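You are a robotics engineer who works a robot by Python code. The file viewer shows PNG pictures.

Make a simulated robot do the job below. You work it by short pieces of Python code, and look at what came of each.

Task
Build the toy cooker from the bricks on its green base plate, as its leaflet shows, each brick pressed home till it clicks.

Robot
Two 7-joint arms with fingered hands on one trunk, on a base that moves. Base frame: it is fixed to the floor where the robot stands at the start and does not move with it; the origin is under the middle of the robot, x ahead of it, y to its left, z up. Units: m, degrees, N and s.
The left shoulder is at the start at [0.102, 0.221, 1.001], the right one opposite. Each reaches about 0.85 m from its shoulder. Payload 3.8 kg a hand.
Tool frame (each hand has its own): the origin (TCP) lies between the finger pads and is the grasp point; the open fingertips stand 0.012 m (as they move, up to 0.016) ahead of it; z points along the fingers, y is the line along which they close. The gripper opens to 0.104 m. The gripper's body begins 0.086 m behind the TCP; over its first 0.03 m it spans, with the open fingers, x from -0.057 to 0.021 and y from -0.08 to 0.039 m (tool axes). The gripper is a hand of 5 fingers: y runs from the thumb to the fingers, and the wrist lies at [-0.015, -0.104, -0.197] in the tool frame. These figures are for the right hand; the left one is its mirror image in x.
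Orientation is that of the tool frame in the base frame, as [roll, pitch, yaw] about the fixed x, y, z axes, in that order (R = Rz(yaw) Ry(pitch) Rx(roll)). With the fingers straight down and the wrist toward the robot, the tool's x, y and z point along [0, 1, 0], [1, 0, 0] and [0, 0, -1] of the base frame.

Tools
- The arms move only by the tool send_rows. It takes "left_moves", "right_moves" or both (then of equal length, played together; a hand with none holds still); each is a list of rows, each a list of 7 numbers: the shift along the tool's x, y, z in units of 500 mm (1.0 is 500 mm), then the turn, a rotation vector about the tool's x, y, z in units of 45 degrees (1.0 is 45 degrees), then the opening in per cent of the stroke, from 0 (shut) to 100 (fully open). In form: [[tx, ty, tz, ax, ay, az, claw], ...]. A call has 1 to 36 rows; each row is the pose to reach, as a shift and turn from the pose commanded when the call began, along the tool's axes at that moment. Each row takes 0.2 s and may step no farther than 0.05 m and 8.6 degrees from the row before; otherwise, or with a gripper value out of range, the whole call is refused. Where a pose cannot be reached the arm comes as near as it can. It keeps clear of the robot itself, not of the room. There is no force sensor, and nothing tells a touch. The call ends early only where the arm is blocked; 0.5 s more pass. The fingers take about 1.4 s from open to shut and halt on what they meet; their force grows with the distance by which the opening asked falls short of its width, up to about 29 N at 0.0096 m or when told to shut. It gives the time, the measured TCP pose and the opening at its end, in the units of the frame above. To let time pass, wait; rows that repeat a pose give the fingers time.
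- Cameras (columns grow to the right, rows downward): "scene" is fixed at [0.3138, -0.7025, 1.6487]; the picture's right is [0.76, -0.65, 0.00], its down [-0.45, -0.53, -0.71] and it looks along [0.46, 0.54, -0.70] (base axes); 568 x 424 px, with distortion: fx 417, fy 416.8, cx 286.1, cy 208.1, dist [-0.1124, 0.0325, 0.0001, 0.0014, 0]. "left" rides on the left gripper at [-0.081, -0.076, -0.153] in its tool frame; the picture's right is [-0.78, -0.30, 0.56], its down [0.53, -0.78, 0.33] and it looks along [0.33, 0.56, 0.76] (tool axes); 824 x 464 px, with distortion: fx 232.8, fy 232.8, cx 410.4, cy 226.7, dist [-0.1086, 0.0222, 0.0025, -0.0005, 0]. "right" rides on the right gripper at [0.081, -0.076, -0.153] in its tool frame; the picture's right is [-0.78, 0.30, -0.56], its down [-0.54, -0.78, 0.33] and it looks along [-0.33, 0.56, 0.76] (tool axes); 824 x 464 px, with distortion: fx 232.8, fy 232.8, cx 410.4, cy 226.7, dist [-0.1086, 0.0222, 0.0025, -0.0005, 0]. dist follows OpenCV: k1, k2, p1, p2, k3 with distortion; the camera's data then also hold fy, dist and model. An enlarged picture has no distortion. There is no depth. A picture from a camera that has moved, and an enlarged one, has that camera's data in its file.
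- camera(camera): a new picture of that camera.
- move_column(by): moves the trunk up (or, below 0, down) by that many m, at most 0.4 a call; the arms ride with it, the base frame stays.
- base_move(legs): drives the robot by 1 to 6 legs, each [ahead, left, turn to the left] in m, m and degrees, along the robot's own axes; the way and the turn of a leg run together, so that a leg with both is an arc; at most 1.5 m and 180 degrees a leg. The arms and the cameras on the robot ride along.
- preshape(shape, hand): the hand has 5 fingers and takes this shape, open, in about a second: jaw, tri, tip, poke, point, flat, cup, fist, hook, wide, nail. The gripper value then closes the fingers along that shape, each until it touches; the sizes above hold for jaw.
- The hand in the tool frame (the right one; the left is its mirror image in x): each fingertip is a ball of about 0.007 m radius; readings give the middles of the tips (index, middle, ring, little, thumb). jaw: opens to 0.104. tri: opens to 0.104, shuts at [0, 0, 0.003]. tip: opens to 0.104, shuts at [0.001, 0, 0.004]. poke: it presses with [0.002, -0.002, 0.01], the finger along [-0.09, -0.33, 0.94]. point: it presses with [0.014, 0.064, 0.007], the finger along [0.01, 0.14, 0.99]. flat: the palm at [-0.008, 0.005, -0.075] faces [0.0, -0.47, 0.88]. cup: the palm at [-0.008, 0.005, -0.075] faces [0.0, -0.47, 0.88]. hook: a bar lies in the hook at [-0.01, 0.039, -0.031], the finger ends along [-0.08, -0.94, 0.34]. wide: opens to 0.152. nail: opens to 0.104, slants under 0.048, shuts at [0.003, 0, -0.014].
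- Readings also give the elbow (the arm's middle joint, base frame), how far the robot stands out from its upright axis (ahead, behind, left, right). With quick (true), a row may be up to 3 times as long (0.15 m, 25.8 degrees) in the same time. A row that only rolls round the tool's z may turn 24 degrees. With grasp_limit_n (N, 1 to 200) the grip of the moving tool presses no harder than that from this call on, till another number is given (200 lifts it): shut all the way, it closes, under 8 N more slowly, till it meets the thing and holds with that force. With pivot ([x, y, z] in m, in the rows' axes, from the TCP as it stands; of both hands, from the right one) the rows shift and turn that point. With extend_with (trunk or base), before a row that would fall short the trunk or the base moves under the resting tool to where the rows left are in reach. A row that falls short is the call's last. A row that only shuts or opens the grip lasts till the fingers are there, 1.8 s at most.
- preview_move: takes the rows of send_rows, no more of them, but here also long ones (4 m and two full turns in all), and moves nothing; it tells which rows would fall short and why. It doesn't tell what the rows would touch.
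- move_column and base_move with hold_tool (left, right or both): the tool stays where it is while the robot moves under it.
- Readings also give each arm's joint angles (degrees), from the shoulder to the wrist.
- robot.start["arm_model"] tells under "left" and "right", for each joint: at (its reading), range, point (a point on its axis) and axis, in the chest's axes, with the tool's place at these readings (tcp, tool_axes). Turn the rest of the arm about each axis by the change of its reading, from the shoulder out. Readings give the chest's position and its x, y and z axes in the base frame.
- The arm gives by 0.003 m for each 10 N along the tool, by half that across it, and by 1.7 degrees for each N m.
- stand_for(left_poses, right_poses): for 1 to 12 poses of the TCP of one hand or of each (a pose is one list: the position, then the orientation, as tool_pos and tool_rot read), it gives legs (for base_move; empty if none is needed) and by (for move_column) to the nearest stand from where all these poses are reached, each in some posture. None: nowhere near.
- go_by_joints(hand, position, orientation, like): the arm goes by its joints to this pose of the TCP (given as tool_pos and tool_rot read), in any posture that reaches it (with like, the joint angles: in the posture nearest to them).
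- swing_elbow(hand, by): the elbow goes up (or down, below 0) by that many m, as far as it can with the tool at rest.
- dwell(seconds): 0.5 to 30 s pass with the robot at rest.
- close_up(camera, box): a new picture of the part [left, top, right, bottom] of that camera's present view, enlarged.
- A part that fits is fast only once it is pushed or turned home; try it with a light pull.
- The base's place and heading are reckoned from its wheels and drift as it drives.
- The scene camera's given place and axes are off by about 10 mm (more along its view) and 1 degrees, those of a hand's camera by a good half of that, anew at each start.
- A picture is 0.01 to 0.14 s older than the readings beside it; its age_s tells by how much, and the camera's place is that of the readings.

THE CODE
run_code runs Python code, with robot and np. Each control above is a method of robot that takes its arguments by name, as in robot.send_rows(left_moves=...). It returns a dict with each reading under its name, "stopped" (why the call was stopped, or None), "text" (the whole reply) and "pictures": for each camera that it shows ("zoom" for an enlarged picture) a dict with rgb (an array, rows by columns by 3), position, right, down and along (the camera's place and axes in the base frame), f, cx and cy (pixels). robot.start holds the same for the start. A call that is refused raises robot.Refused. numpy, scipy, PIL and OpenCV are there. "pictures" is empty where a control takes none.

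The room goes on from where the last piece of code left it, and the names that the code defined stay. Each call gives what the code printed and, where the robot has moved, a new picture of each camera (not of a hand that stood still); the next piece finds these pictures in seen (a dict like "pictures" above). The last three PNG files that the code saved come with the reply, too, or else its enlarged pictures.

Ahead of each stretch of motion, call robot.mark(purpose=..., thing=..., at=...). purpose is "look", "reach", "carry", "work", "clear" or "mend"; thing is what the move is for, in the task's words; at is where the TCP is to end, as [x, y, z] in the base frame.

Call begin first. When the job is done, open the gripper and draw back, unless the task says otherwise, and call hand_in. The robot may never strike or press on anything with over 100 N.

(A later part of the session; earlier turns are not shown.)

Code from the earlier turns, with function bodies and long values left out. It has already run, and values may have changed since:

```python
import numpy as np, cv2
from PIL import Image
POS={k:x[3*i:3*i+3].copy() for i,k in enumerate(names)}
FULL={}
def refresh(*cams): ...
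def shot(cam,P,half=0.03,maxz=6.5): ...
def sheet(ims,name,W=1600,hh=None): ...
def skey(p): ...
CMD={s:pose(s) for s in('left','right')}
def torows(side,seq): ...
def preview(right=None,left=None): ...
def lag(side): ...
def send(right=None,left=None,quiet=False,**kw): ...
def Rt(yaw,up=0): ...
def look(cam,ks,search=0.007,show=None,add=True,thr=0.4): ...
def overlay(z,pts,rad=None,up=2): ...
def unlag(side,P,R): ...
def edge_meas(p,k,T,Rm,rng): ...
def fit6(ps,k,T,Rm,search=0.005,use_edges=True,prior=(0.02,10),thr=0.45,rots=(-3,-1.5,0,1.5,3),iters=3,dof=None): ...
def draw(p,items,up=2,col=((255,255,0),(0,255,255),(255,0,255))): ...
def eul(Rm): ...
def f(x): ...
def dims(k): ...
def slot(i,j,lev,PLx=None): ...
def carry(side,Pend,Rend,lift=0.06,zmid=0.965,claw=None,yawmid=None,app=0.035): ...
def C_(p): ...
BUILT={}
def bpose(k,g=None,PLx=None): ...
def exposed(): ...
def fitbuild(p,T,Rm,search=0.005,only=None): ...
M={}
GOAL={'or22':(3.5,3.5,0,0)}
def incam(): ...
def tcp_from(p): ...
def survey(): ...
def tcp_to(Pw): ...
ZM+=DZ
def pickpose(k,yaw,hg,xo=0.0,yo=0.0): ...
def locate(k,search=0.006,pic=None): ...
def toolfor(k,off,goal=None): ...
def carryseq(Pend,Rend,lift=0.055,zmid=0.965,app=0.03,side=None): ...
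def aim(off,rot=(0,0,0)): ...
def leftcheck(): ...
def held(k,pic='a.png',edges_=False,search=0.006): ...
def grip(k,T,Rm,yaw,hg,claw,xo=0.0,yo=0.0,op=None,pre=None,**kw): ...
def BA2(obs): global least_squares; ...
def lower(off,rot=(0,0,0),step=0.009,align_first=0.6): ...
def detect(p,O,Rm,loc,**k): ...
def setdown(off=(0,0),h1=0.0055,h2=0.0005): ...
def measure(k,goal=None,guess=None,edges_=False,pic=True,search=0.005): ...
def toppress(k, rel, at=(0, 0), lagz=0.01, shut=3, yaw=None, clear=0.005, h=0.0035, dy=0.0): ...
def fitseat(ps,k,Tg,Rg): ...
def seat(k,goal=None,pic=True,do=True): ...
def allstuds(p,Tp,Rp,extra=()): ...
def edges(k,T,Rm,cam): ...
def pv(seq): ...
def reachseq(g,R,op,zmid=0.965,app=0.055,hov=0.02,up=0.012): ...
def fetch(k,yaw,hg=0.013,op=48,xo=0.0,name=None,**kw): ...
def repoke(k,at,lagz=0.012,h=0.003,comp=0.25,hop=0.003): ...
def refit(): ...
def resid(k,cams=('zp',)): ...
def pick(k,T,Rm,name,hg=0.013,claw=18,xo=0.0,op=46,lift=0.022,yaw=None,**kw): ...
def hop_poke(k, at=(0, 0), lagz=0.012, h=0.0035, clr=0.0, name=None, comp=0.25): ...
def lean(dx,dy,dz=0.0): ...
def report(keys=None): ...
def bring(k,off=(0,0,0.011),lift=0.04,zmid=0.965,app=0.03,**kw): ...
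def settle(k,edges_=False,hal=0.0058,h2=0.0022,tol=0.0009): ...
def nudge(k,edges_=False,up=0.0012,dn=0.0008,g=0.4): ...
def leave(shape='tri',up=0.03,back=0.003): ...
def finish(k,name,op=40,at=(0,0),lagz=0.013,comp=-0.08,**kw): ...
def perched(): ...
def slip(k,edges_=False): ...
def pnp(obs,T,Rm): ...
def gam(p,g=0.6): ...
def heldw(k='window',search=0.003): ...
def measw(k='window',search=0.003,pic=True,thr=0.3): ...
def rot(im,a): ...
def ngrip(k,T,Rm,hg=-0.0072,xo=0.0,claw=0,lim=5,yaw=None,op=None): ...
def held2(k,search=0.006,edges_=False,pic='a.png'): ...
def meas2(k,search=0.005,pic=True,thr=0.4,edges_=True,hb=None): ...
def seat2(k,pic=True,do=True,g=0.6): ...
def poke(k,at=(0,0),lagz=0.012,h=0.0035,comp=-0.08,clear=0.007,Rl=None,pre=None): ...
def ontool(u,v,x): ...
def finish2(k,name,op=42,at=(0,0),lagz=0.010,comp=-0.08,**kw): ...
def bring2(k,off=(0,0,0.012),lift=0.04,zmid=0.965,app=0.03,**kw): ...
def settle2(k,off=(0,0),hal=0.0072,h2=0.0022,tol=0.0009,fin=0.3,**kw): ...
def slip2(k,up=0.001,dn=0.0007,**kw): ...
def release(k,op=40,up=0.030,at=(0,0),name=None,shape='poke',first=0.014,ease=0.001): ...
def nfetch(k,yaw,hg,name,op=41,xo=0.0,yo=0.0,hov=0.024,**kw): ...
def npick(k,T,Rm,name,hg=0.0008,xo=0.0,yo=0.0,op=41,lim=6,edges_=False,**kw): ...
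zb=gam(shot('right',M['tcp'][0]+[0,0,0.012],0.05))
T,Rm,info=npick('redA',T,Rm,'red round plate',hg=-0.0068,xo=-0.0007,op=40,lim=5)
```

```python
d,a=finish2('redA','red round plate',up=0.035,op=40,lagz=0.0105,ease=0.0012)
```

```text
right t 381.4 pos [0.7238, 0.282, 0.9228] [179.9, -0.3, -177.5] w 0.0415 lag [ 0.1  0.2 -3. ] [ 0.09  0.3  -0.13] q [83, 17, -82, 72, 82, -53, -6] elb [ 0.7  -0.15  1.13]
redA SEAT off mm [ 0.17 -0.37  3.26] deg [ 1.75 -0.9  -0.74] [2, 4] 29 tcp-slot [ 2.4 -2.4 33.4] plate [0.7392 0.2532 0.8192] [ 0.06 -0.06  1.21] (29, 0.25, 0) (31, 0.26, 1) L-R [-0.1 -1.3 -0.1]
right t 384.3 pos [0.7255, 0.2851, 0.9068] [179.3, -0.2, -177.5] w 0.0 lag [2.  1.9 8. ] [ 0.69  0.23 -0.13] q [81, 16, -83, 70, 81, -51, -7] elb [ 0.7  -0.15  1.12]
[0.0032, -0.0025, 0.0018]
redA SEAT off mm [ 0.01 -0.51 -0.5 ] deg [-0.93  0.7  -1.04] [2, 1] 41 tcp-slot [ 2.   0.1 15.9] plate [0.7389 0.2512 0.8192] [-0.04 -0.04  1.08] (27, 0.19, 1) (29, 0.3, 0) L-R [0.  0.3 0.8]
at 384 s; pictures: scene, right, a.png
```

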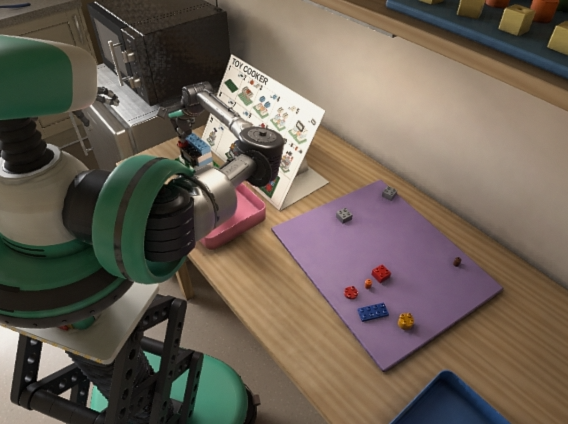

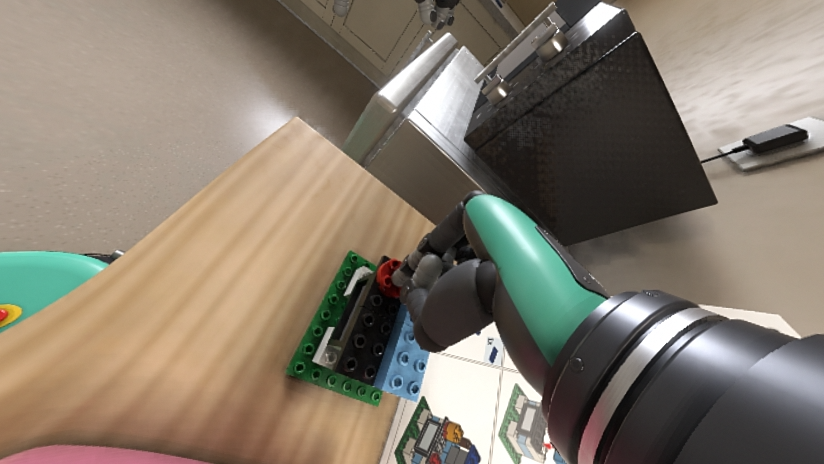

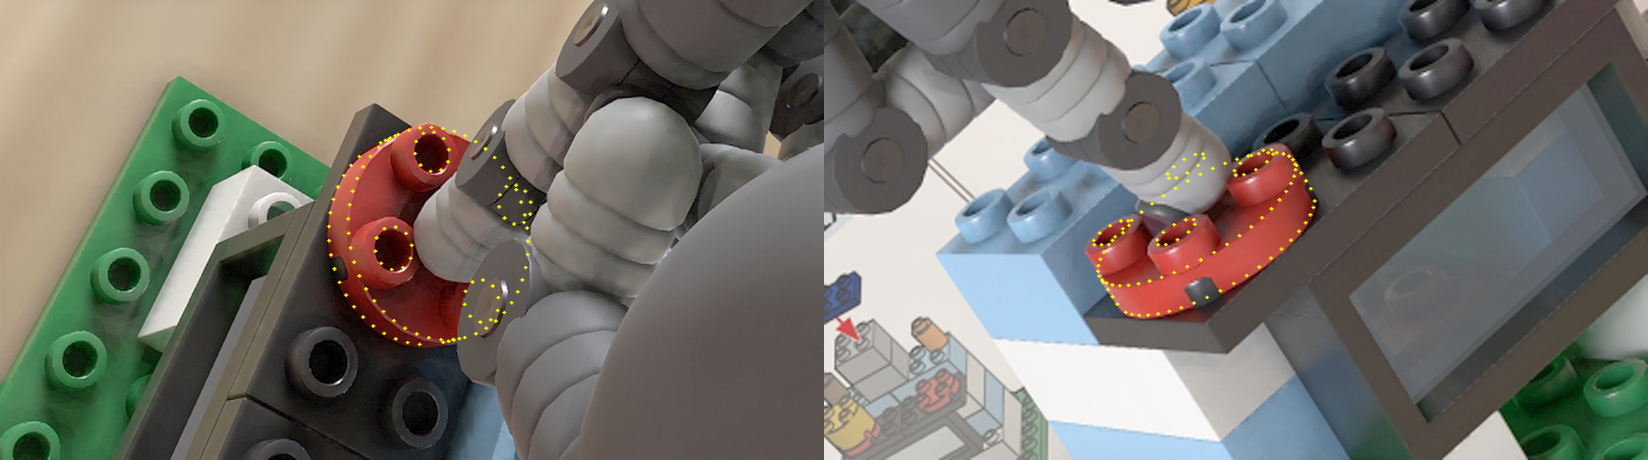

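```python
leave(shape='nail',back=0.002)
d,a=seat2('redA',pic=False,g=1.0)
BUILT['redA']=GOAL['redA'];report(['redA','blackA'])
sheet([draw(M['zb'],[('redA',M['Tg'],M['Rg'])],1),draw(M['zl2'],[('redA',M['Tg'],M['Rg'])],1)],'b.png',W=1700)
assert abs(d[2])<0.0006 and max(abs(a[:2]))<1.5
T,Rm=nfetch('redB',159,-0.007,'red round plate',op=40,hov=0.028)
```

```text
redA SEAT off mm [ 0.19 -0.16 -0.23] deg [-0.45 -0.07 -0.42] [4, 4] 30 tcp-slot [ 1.8 -3.1 48.4] plate [0.739  0.2512 0.8196] [ 0.06 -0.08  1.42] (29, 0.3, 0) (34, 0.38, 0) L-R [ 0.3 -0.2  0.9]
plate [0.7389 0.2511 0.8196] [ 0.05 -0.13  1.43] (33, 0.31, 0) (38, 0.39, 1) L-R [ 0.2 -0.2  0.8]
zp blackA [[0.1, -0.2], [0.0, -0.2]]
zp redA [[-0.0, 0.1], [-0.1, -0.1], [-0.1, -0.1], [-0.1, -0.0]]
zl blackA [[0.2, -0.1], [0.1, -0.0]]
zl redA [[-0.1, 0.2], [-0.0, -0.0], [-0.1, -0.1], [-0.1, 0.1]]
right t 390.5 pos [0.7617, -0.3935, 0.8522] [179.8, -0.1, 159.1] w 0.0408 lag [-0.1 -1.1 -0.7] [0.22 0.02 0.1 ] q [94, 128, -112, 108, 122, -51, -75] elb [ 0.44 -0.55  1.18]
plate by left cam [0.7391 0.2509 0.8204] [-0.11 -0.11  1.59] (37, 0.3, 0)
redB at [ 0.7601 -0.3926  0.8323] [ -0.     0.05 -20.75] vs [  0.7618  -0.3924 -20.782 ] [4] 0.02 tcp-cmd [-0.6 -1.9  0.1]
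at 391 s; pictures: scene, right, b.png, a.png
```

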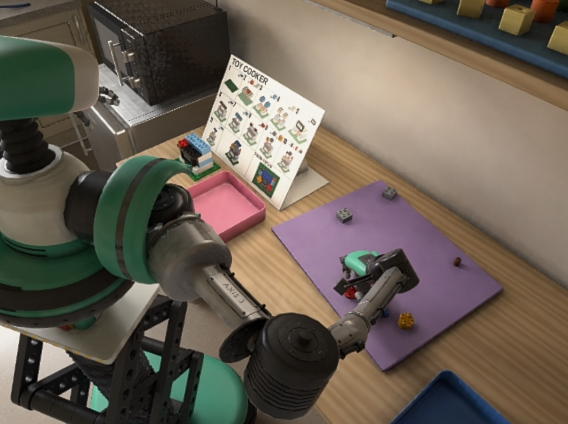

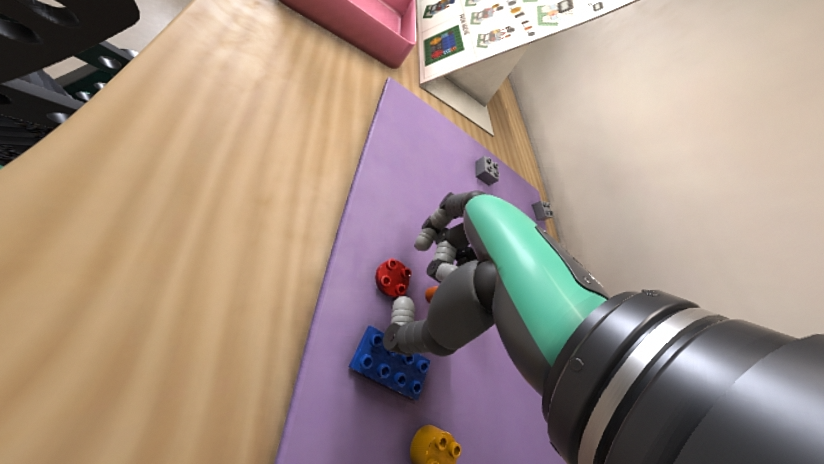

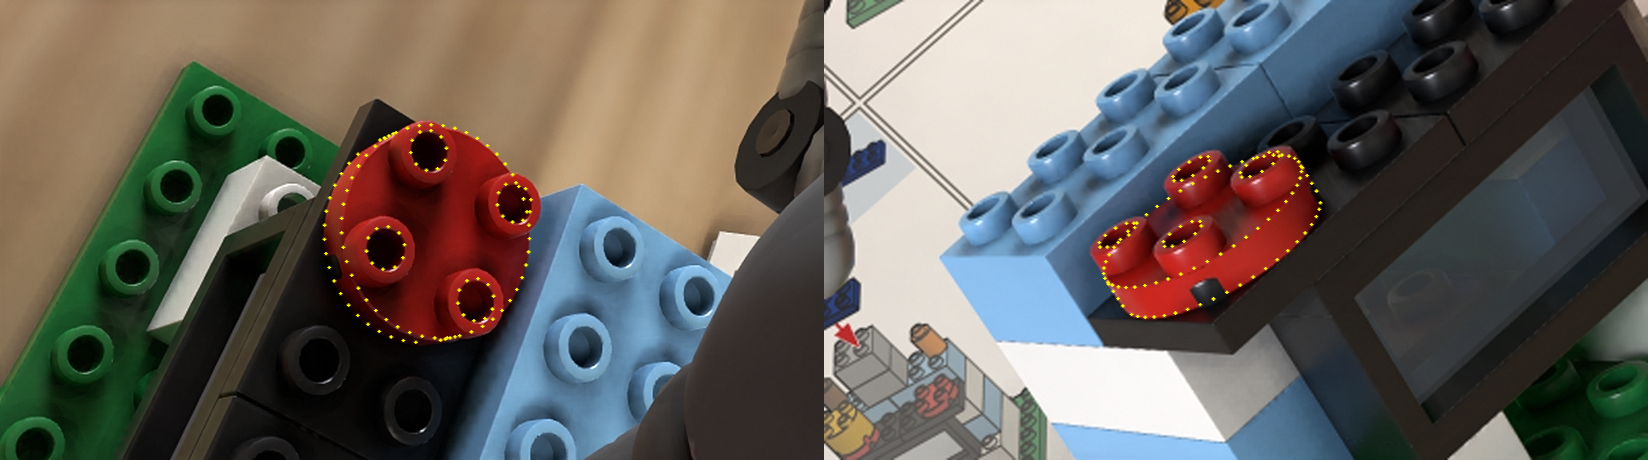

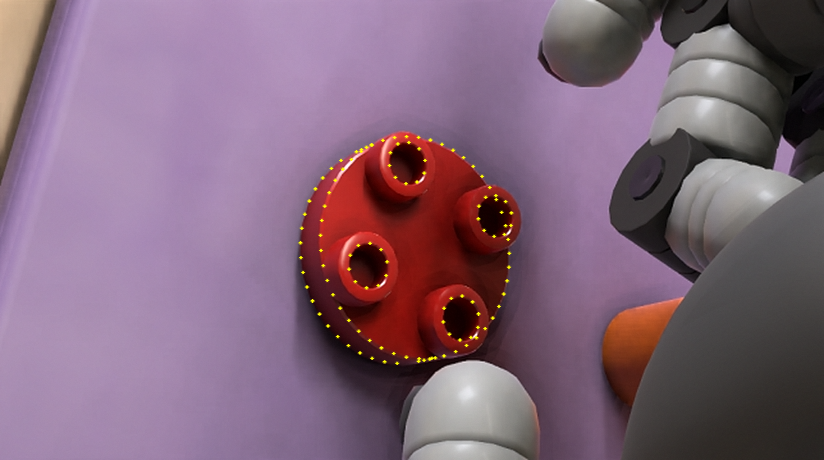

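```python
GOAL['redB']=(5.5,1.5,3+1/3,0)
T,Rm,info=npick('redB',T,Rm,'red round plate',hg=-0.0072,xo=-0.0007,op=39.5,lim=5)
print(M['slip'],eul(toolfor('redB',[0,0,0.02])[1]))
assert info['ns'][0]>=3 and T[2]>ZM+0.016 and M['inh'][0][2]<-0.002
d,a=bring2('redB',off=(-0.003,0,0.014),app=0.032,edges_=False)
```

```text
right t 392.7 pos [0.7632, -0.3924, 0.8287] [-179.3, 0.1, 159.0] w 0.0246 lag [ 0.9 -1.1  3.8] [-0.62  0.18 -0.1 ] q [95, 126, -116, 107, 122, -47, -76] elb [ 0.45 -0.55  1.17]
[[0.0032, 0.0158, -0.0135], [-0.0095, -0.0026, -0.0487], [-0.0251, -0.0069, -0.0571], [-0.0359, -0.0084, -0.064], [0.0009, -0.0261, -0.0141]]
redB gripped [ 0.7603 -0.3968  0.8302] [ -0.06  -0.34 -20.79] inhand [ 1.8 -4.  -2.5] [4] 0.27
right t 393.8 pos [0.7641, -0.3929, 0.8492] [-179.9, 0.0, 159.0] w 0.0241 lag [ 1.8 -1.6  0.3] [-0.02  0.06 -0.1 ] q [94, 127, -112, 109, 122, -50, -74] elb [ 0.44 -0.55  1.18]
[0.0032, 0.0158, -0.0135] [0.0023, -0.0255, -0.0146]
redB held [ 0.7598 -0.3938  0.8495] [ -1.06  -0.57 -21.32] inhand [ 2.1 -3.  -1.4] [4] 0.6
[0.0003266  0.00107116 0.00102972] [ 179.04   -0.56 -178.13]
Traceback (most recent call last):
  File "code169", line 4, in <module>
    assert info['ns'][0]>=3 and T[2]>ZM+0.016 and M['inh'][0][2]<-0.002
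           ^^^^^^^^^^^^^^^^^^^^^^^^^^^^^^^^^^^^^^^^^^^^^^^^^^^^^^^^^^^^
AssertionError
at 394 s; pictures: scene, right, b.png, a.png
```

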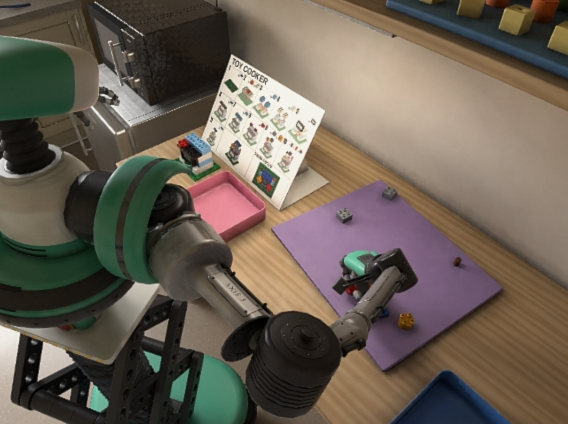

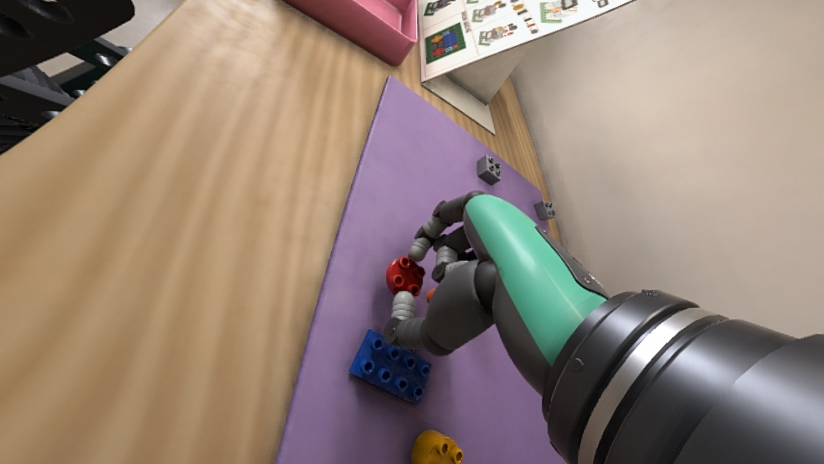

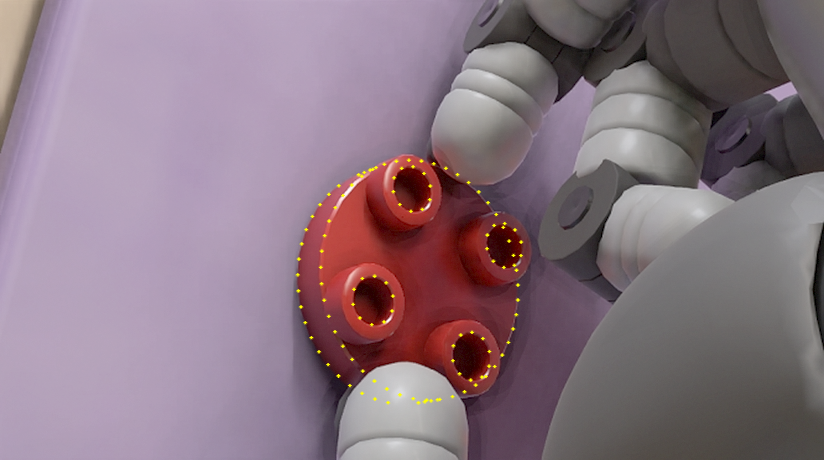

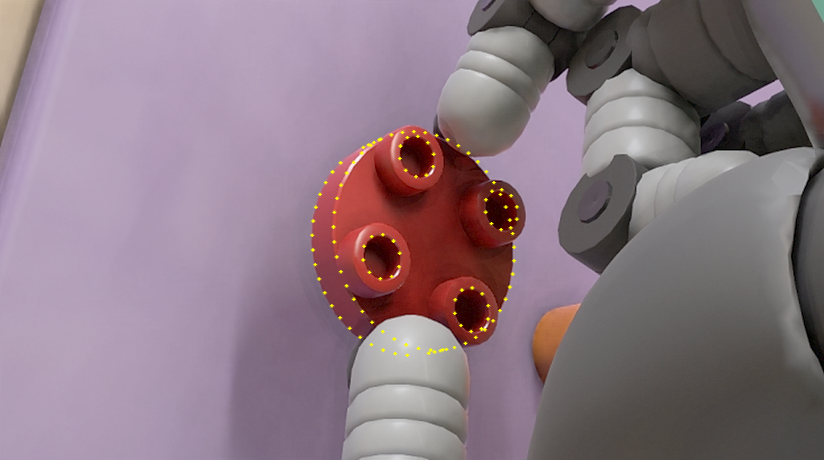

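```python
refresh('right','scene');P,R=tcp_from(FULL['right']);T0_,Rm0=P+R@M['inh'][0],R@M['inh'][1]
zb=shot('right',T0_+[0,0,0.005],0.024)
for g_ in(1.0,0.6,0.45):
  for e_ in(False,True):
    T,Rm,info=fit6([gam(zb,g_)],'redB',T0_,Rm0,use_edges=e_,search=0.001);print(g_,e_,np.round(R.T@(T-P)*1e3,1),eul(Rm),info['ns'],info['rs'],info['sd'])
zs=shot('scene',T0_,0.04);Image.fromarray(gam(zs,.7)['rgb']).save('a.png')
```

```text
1.0 False [ 2.2 -3.  -1.4] [ -1.16  -0.28 -21.21] [3] 0.0 [0.23, 0.1, 0.28, 0.29, 0.36, 0.16]
1.0 True [ 2.4 -3.3 -1.5] [ -2.22  -0.09 -21.19] [3] 0.51 [0.24, 0.08, 0.32, 0.26, 0.21, 0.17]
0.6 False [ 2.2 -3.  -1.4] [ -1.18  -0.3  -21.22] [3] 0.0 [0.23, 0.1, 0.28, 0.29, 0.36, 0.16]
0.6 True [ 2.  -3.  -0.8] [ -2.02   0.05 -21.86] [3] 0.88 [0.23, 0.08, 0.34, 0.28, 0.2, 0.22]
0.45 False [ 2.2 -3.  -1.4] [ -1.22  -0.34 -21.23] [3] 0.0 [0.23, 0.1, 0.28, 0.29, 0.36, 0.16]
0.45 True [ 2.  -3.  -0.9] [ -1.94   0.04 -21.67] [4] 0.75 [0.23, 0.08, 0.33, 0.38, 0.22, 0.12]
at 394 s; pictures: a.png
```

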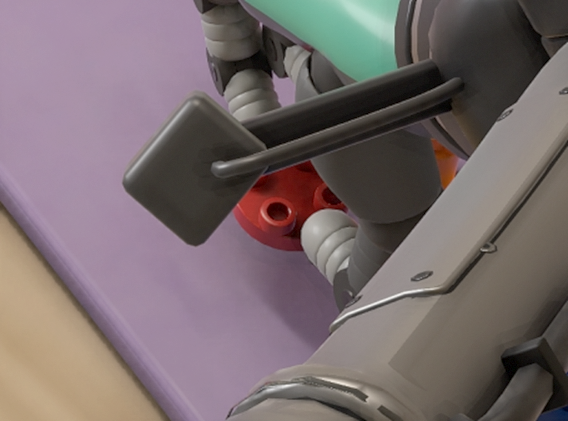

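```python
P0,R0_=CMD['right'];P,R=M['tcp'];ty=R0_[:,1]*[1,1,0]
Tb=P+R@M['inh'][0];dz=ZM-0.0003-Tb[2];Pd=P0+ty*0.015+[0,0,dz]
robot.mark(purpose='mend',thing='red round plate',at=Pd.tolist())
send(right=[(P0+ty*0.012+[0,0,dz*.45],R0_,0),(Pd,R0_,0),(Pd,R0_,39)])
POS['redB']=np.r_[(Tb+ty*0.015)[:2],POS['redB'][2]]
T,Rm=locate('redB',pic='a.png');print(np.round(M['tcp'][1].T@(T-M['tcp'][0])*1e3,1))
```

```text
right t 395.7 pos [0.7673, -0.3778, 0.8302] [-179.9, -0.1, 159.0] w 0.0415 lag [-0.3 -0.5 -0.8] [ 0.01  0.15 -0.1 ] q [94, 124, -116, 108, 122, -46, -74] elb [ 0.46 -0.55  1.18]
redB at [ 0.7645 -0.382   0.8314] [ 2.000e-02 -5.000e-02 -2.207e+01] vs [  0.7651  -0.3798 -20.782 ] [4] 0.03 tcp-cmd [ 0.1 -2.4 -0.8]
[ 2.2 -3.3 -1.3]
at 396 s; pictures: scene, right, a.png
```

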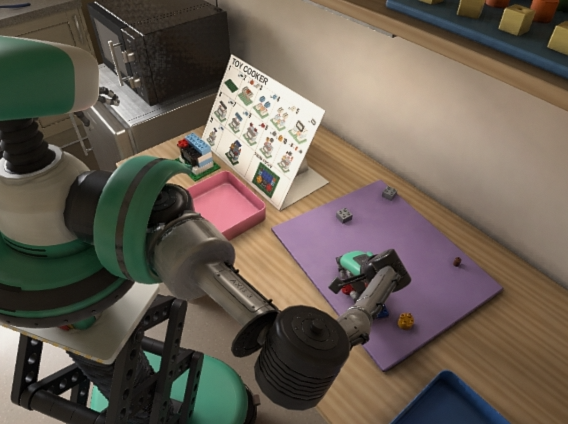

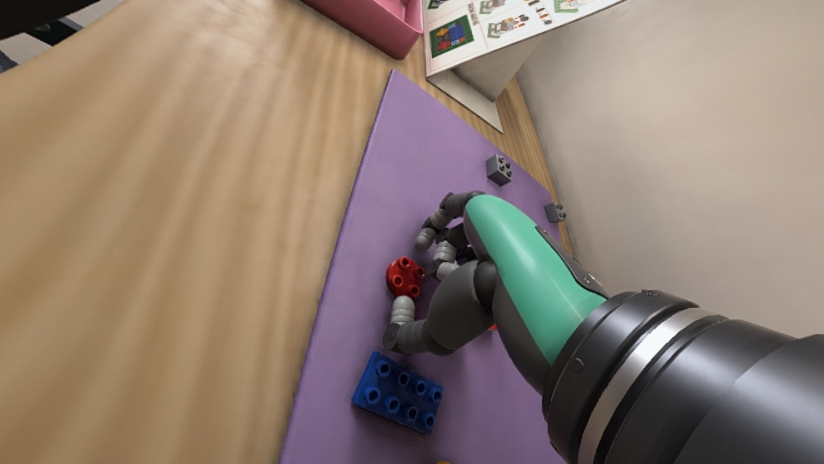

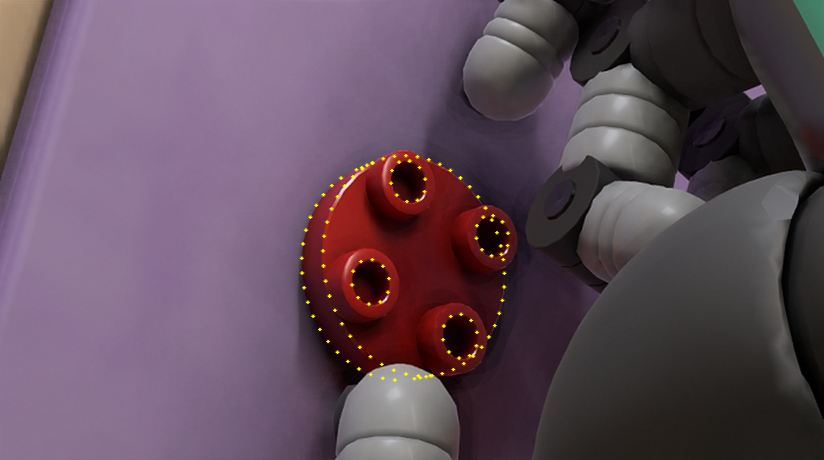

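```python
P0,R0_=CMD['right'];P,R=M['tcp']
Pg=tcp_to(T+[0,0,-0.0072]+R[:,0]*[1,1,0]*(-0.0019)+R[:,1]*[1,1,0]*0.001)
r=send(right=[(np.r_[Pg[:2],P0[2]-0.002],R0_,39),(Pg,R0_,39),(Pg,R0_,0)],grasp_limit_n=5);print(r['right_fingertips'])
M['inh']=(np.array([0.0019,-0.001,-0.0035]),R.T@Rm)
robot.mark(purpose='carry',thing='red round plate',at=(bpose('redB',GOAL['redB'])[0]).tolist())
r=send(right=[(Pg+[0,0,0.008],R0_,0),(Pg+[0,0,0.016],R0_,0),(Pg+[0,0,0.024],R0_,0)]);print(r['right_fingertips'][0],r['right_fingertips'][4])
T,Rm,info=held2('redB',pic='b.png')
assert info['ns'][0]>=3 and T[2]>ZM+0.016 and M['inh'][0][2]<-0.0025
d,a=bring2('redB',off=(-0.003,0,0.014),app=0.032,edges_=False)
```

```text
right t 397.9 pos [0.7664, -0.3799, 0.8266] [-180.0, -0.1, 159.0] w 0.0266 lag [-0.1 -0.6  1.5] [ 0.11  0.12 -0.1 ] q [95, 124, -117, 107, 122, -46, -75] elb [ 0.46 -0.55  1.17]
[[0.0019, 0.0198, -0.0134], [-0.0083, -0.0035, -0.0529], [-0.0245, -0.0079, -0.0593], [-0.0366, -0.0069, -0.0663], [0.0018, -0.0212, -0.0151]]
right t 398.9 pos [0.767, -0.3803, 0.848] [-179.9, 0.0, 159.0] w 0.0261 lag [ 0.5 -1.  -1.1] [-0.02  0.06 -0.1 ] q [93, 126, -112, 110, 122, -48, -72] elb [ 0.45 -0.55  1.18]
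[0.0025, 0.0201, -0.0141] [0.0018, -0.0212, -0.0151]
redB held [ 0.7635 -0.3776  0.8513] [ -1.78  -0.56 -20.86] inhand [ 4.   0.4 -3. ] [3] 0.0
[0.7247 0.2184 0.901 ] [ 178.37   -0.58 -178.55]
right t 403.2 pos [0.7243, 0.2191, 0.8988] [178.5, -0.6, -178.4] w 0.0261 lag [-0.4  0.7 -2.2] [-0.13  0.01  0.15] q [80, 31, -84, 88, 78, -49, -2] elb [ 0.72 -0.22  1.12]
redB off mm [-2.87 -0.74 11.3 ] deg [-0.7  -0.52  0.05] (right only [-3.  -1.  11.6] ) inhand [ 3.9  0.3 -3. ] [4, 3] 0.51 0 | plate [0.7393 0.2516 0.8191] [ 0.05 -0.17  1.64] (15, 0.11, 0) (30, 0.41, 1) L-R [-0.6 -0.2  1.5]
at 403 s; pictures: scene, right, b.png, a.png
```

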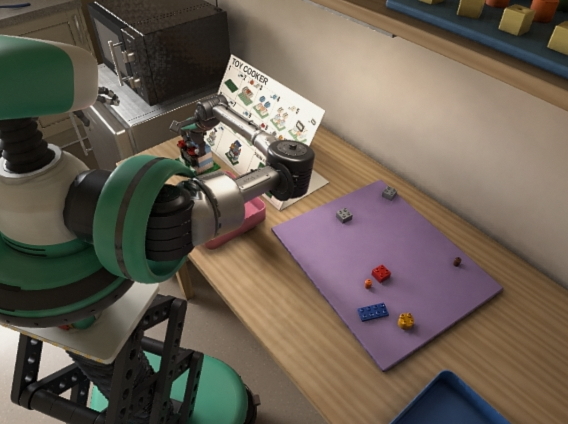

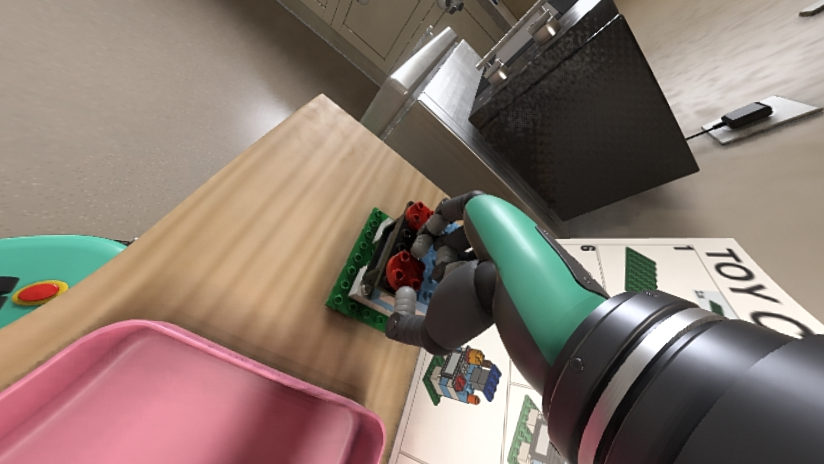

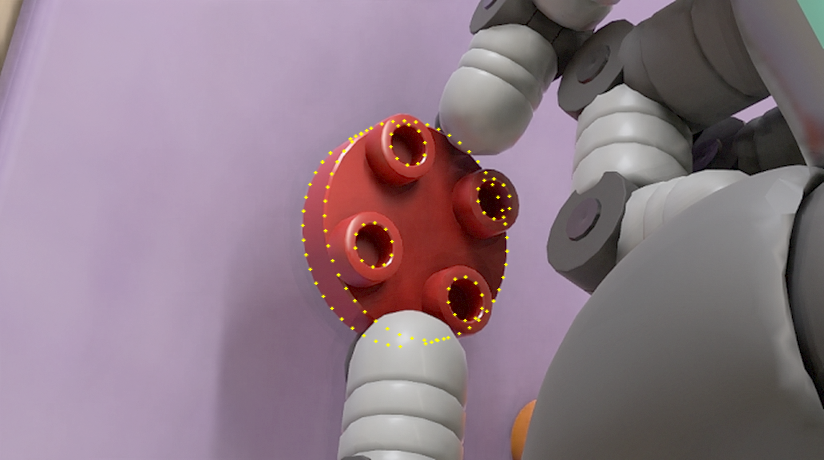

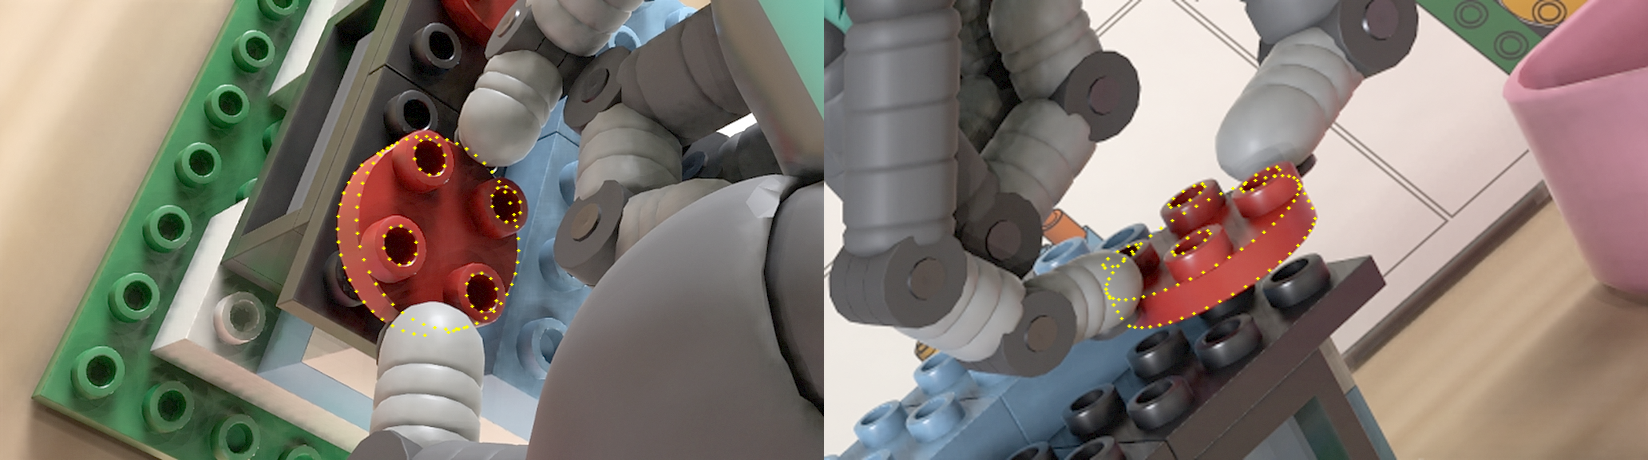

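```python
d,a=settle2('redB',off=(-0.0003,0),hal=0.0064,edges_=False)
if not perched() and np.linalg.norm(d[:2])<0.002: d,a=slip2('redB',edges_=False)
```

```text
redB off mm [ 0.35 -0.75  6.67] deg [ 0.08 -0.13  0.32] (right only [ 0.  -1.1  7.2] ) inhand [ 3.9  0.3 -2.7] [4, 3] 0.46 0 | plate [0.7393 0.2505 0.819 ] [-0.05 -0.12  1.59] (16, 0.15, 1) (26, 0.38, 1) L-R [-0.4  0.7  1.6]
redB off mm [-0.32 -0.02  6.58] deg [0.2  0.03 0.51] (right only [-0.5 -0.2  6.8] ) inhand [ 4.1  0.2 -2.9] [4, 3] 0.42 0 | plate [0.739  0.2529 0.8208] [ 0.   -0.04  1.52] (17, 0.19, 1) (27, 0.32, 0) L-R [-0.2 -1.6 -0.2]
right t 404.7 pos [0.7282, 0.2201, 0.8908] [177.8, -1.2, -178.9] w 0.026 lag [ 1.4  0.1 -0.6] [ 0.11  0.16 -0.02] q [79, 31, -84, 87, 78, -47, -2] elb [ 0.72 -0.22  1.11]
redB off mm [ 0.14 -0.04  3.43] deg [ 0.41 -0.08 -0.22] (right only [-0.  -0.3  3.7] ) inhand [ 4.3  0.2 -2.8] [4, 3] 0.51 0 | plate [0.7395 0.252  0.8201] [ 0.03 -0.2   1.29] (16, 0.14, 0) (27, 0.43, 1) L-R [-0.7 -0.7  0.3]
at 405 s; pictures: scene, right, a.png
```

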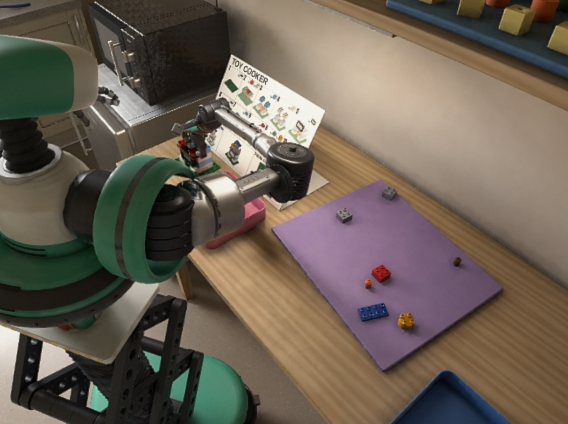

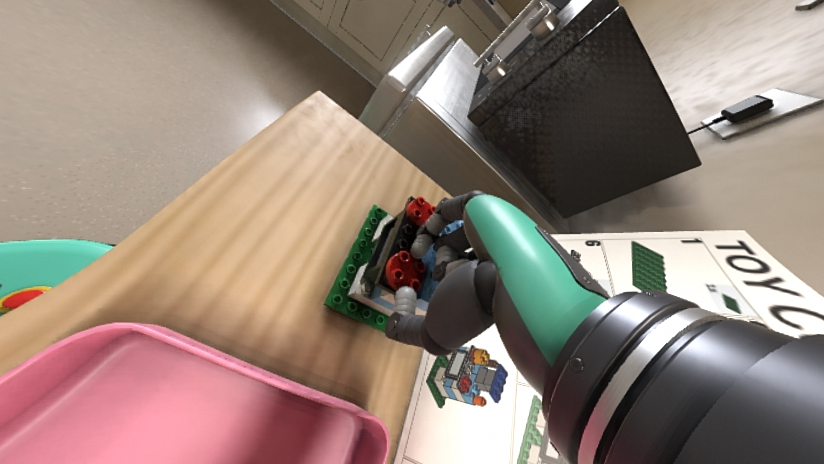

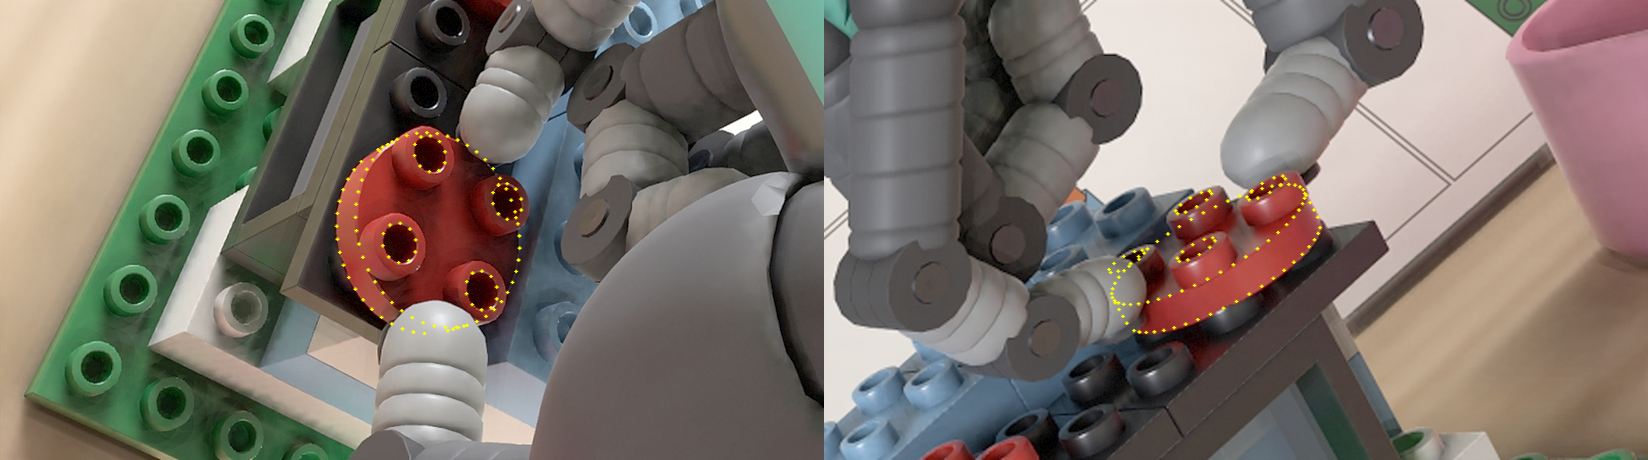

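```python
d,a=finish2('redB','red round plate',up=0.035,op=38,lagz=0.0105,ease=0.0008)
```

```text
right t 406.9 pos [0.7242, 0.217, 0.9259] [179.8, 0.0, -179.0] w 0.0404 lag [-0.5 -1.1 -0.5] [ 0.2   0.   -0.12] q [82, 31, -83, 89, 78, -53, 0] elb [ 0.72 -0.22  1.13]
redB SEAT off mm [0.1  0.01 3.3 ] deg [ 0.45  0.14 -0.  ] [2, 4] 37 tcp-slot [ 1.8 -2.5 35.2] plate [0.7385 0.2507 0.8198] [ 0.04 -0.1   1.29] (20, 0.19, 0) (32, 0.34, 1) L-R [0.4 0.4 0.6]
right t 409.8 pos [0.7251, 0.2211, 0.9071] [179.2, 0.1, -179.0] w 0.0 lag [-0.   1.6  9.5] [ 0.8  -0.09 -0.12] q [82, 30, -85, 88, 78, -50, 0] elb [ 0.72 -0.21  1.12]
[0.0031, -0.003, 0.0019]
redB SEAT off mm [ 0.09 -0.24 -0.05] deg [-0.83 -0.22  0.03] [2, 2] 34 tcp-slot [ 2.1  1.8 16.6] plate [0.7393 0.2506 0.8188] [ 0.01 -0.08  1.39] (20, 0.17, 1) (31, 0.3, 2) L-R [0.5 1.7 0.9]
at 410 s; pictures: scene, right, a.png
```

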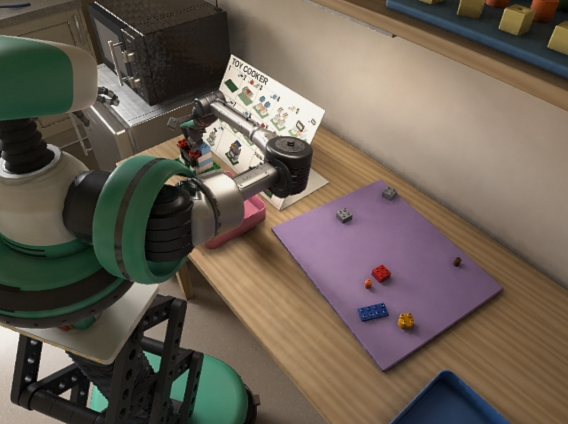

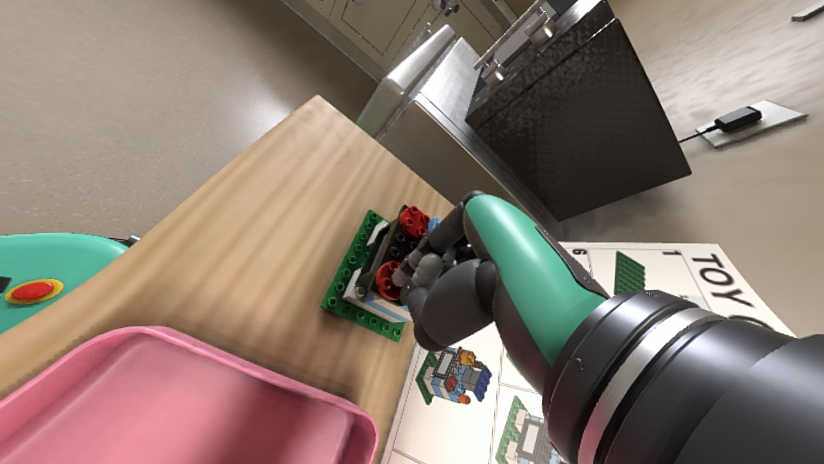

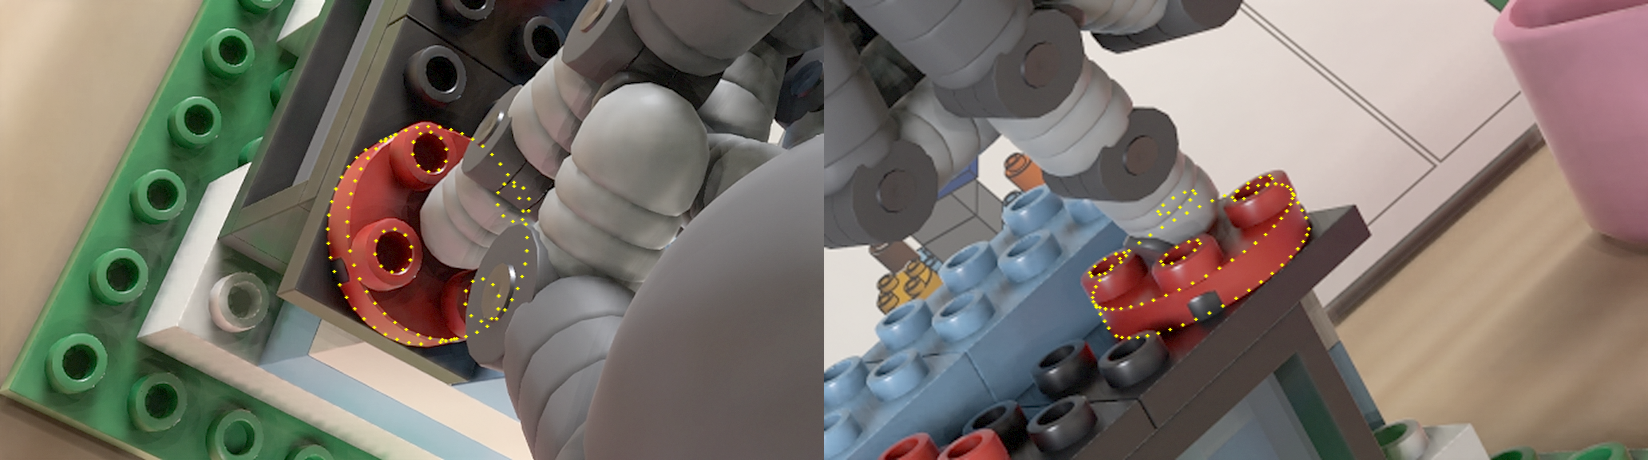

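```python
leave(shape='nail',back=0.002)
d,a=seat2('redB',pic=False,g=1.0)
BUILT['redB']=GOAL['redB'];report(['redA','redB'])
sheet([draw(M['zb'],[('redB',M['Tg'],M['Rg'])],1),draw(M['zl2'],[('redB',M['Tg'],M['Rg'])],1)],'b.png',W=1700)
assert abs(d[2])<0.0006 and max(abs(a[:2]))<1.5
T,Rm=nfetch('yellow',148,0.0,'yellow round brick',op=42,hov=0.025)
```

```text
redB SEAT off mm [ 0.05 -0.09  0.06] deg [-0.28 -0.04  0.07] [4, 4] 25 tcp-slot [ 3.9 -2.8 46.6] plate [0.7393 0.2518 0.8191] [0.08 0.03 1.28] (33, 0.23, 0) (34, 0.39, 1) L-R [-1.5 -0.5  0.6]
plate [0.7393 0.2517 0.8191] [0.05 0.04 1.27] (37, 0.23, 0) (38, 0.38, 0) L-R [-1.6 -0.5  0.7]
zp redA [[0.0, -0.0], [-0.0, -0.0], [-0.1, -0.1], [-0.1, -0.1]]
zp redB [[-0.0, 0.0], [-0.0, 0.1], [-0.0, 0.0], [0.0, -0.0]]
zl redA [[-0.2, 0.1], [0.0, -0.1], [-0.0, -0.1], [0.0, 0.0]]
zl redB [[0.1, 0.0], [0.2, -0.1], [0.2, -0.2], [0.3, -0.3]]
right t 429.3 pos [0.7987, -0.5249, 0.8558] [-179.8, -0.2, 148.1] w 0.044 lag [ 1.7 -0.2 -1.1] [-0.06  0.28  0.1 ] q [101, 125, -113, 83, 128, -61, -83] elb [ 0.45 -0.55  1.16]
plate by left cam [0.7379 0.2512 0.8198] [ 0.04 -0.03  1.42] (38, 0.35, 0)
yellow at [ 0.7963 -0.5257  0.8297] [-5.000e-02 -3.000e-02 -3.235e+01] vs [  0.797   -0.5247 -32.4878] [4] 0.05 tcp-cmd [ 2.  -1.2 -3.6]
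at 429 s; pictures: scene, right, b.png, a.png
```

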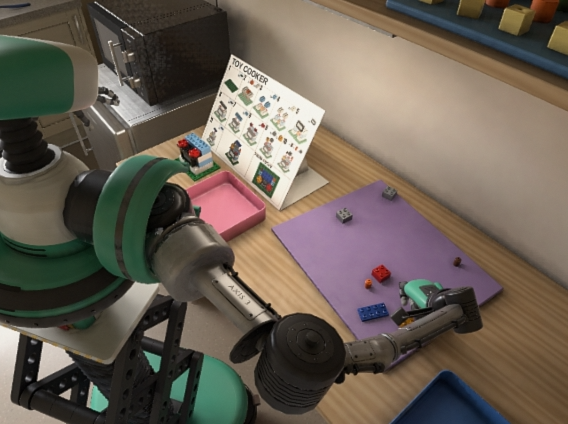

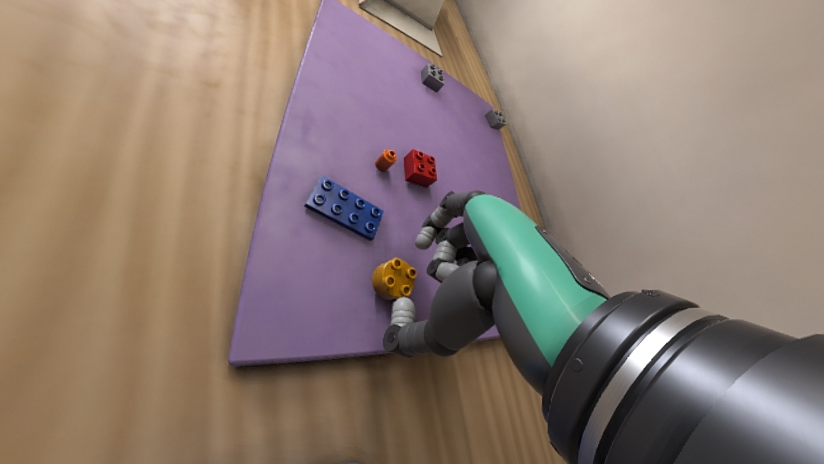

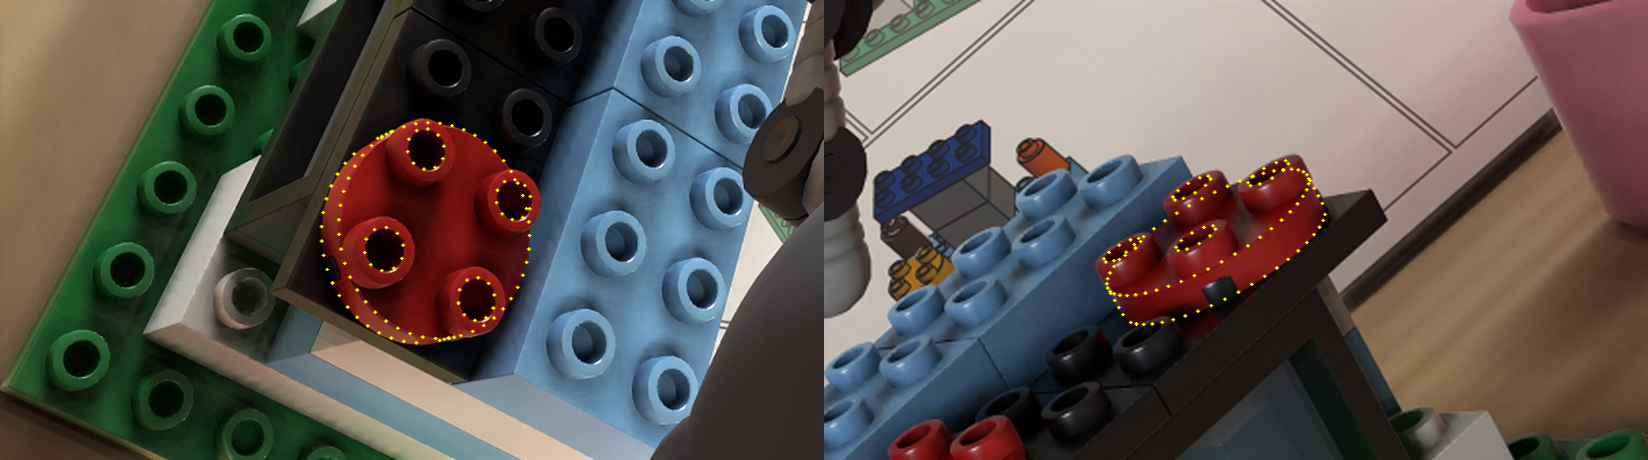

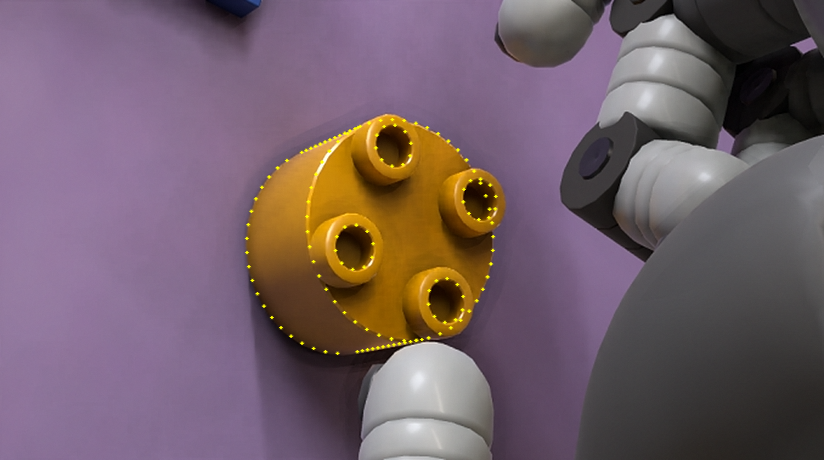

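```python
GOAL['yellow']=(1.5,1.5,3+2/3,0)
T,Rm,info=npick('yellow',T,Rm,'yellow round brick',hg=-0.0008,xo=-0.0009,op=41,lim=6)
print(M['slip'],eul(toolfor('yellow',[0,0,0.02])[1]))
assert info['ns'][0]>=3 and T[2]>ZM+0.016 and abs(M['slip'][2])<0.002
d,a=bring2('yellow',off=(-0.002,0,0.014),app=0.03,edges_=False)
```

```text
right t 431.7 pos [0.797, -0.5258, 0.8328] [179.7, -0.1, 147.6] w 0.0267 lag [ 1.  -0.3  0.3] [ 0.2   0.16 -0.08] q [104, 125, -118, 81, 129, -59, -85] elb [ 0.46 -0.55  1.15]
[[0.0033, 0.0196, -0.0146], [-0.0093, -0.0033, -0.053], [-0.0248, -0.0074, -0.0599], [-0.0358, -0.0067, -0.0661], [0.0019, -0.0217, -0.0146]]
yellow gripped [ 0.7958 -0.5239  0.8315] [  0.15   0.   -32.04] inhand [1.6 0.2 0.5] [3] 0.0
right t 432.7 pos [0.7971, -0.5258, 0.8565] [179.7, 0.0, 147.6] w 0.0255 lag [ 1.1 -0.3 -0. ] [ 0.15  0.07 -0.08] q [101, 126, -113, 83, 128, -61, -83] elb [ 0.45 -0.55  1.16]
[0.003, 0.0203, -0.0129] [0.0019, -0.0217, -0.0146]
yellow held [ 0.7948 -0.5276  0.8549] [ -0.54   0.68 -31.7 ] inhand [1.9 0.  0.9] [4] 0.12
[ 0.00029148 -0.00014052  0.00038427] [ 179.4     0.66 -179.45]
[0.7225 0.2833 0.9113] [ 179.4     0.66 -179.45]
right t 437.6 pos [0.7233, 0.2846, 0.9114] [179.4, 0.5, -179.2] w 0.0254 lag [0.8 1.3 0.1] [-0.    0.16  0.25] q [80, 17, -80, 73, 76, -53, -3] elb [ 0.7  -0.15  1.12]
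yellow off mm [-0.11 -0.19 13.08] deg [-0.39 -0.06 -0.21] (right only [-0.5 -0.6 13.4] ) inhand [ 1.2 -0.1  0.8] [3, 3] 0.24 0 | plate [0.7381 0.2523 0.8203] [ 0.02 -0.01  1.27] (26, 0.23, 1) (25, 0.41, 1) L-R [-0.7 -0.7 -0.3]
at 438 s; pictures: scene, right, b.png, a.png
```

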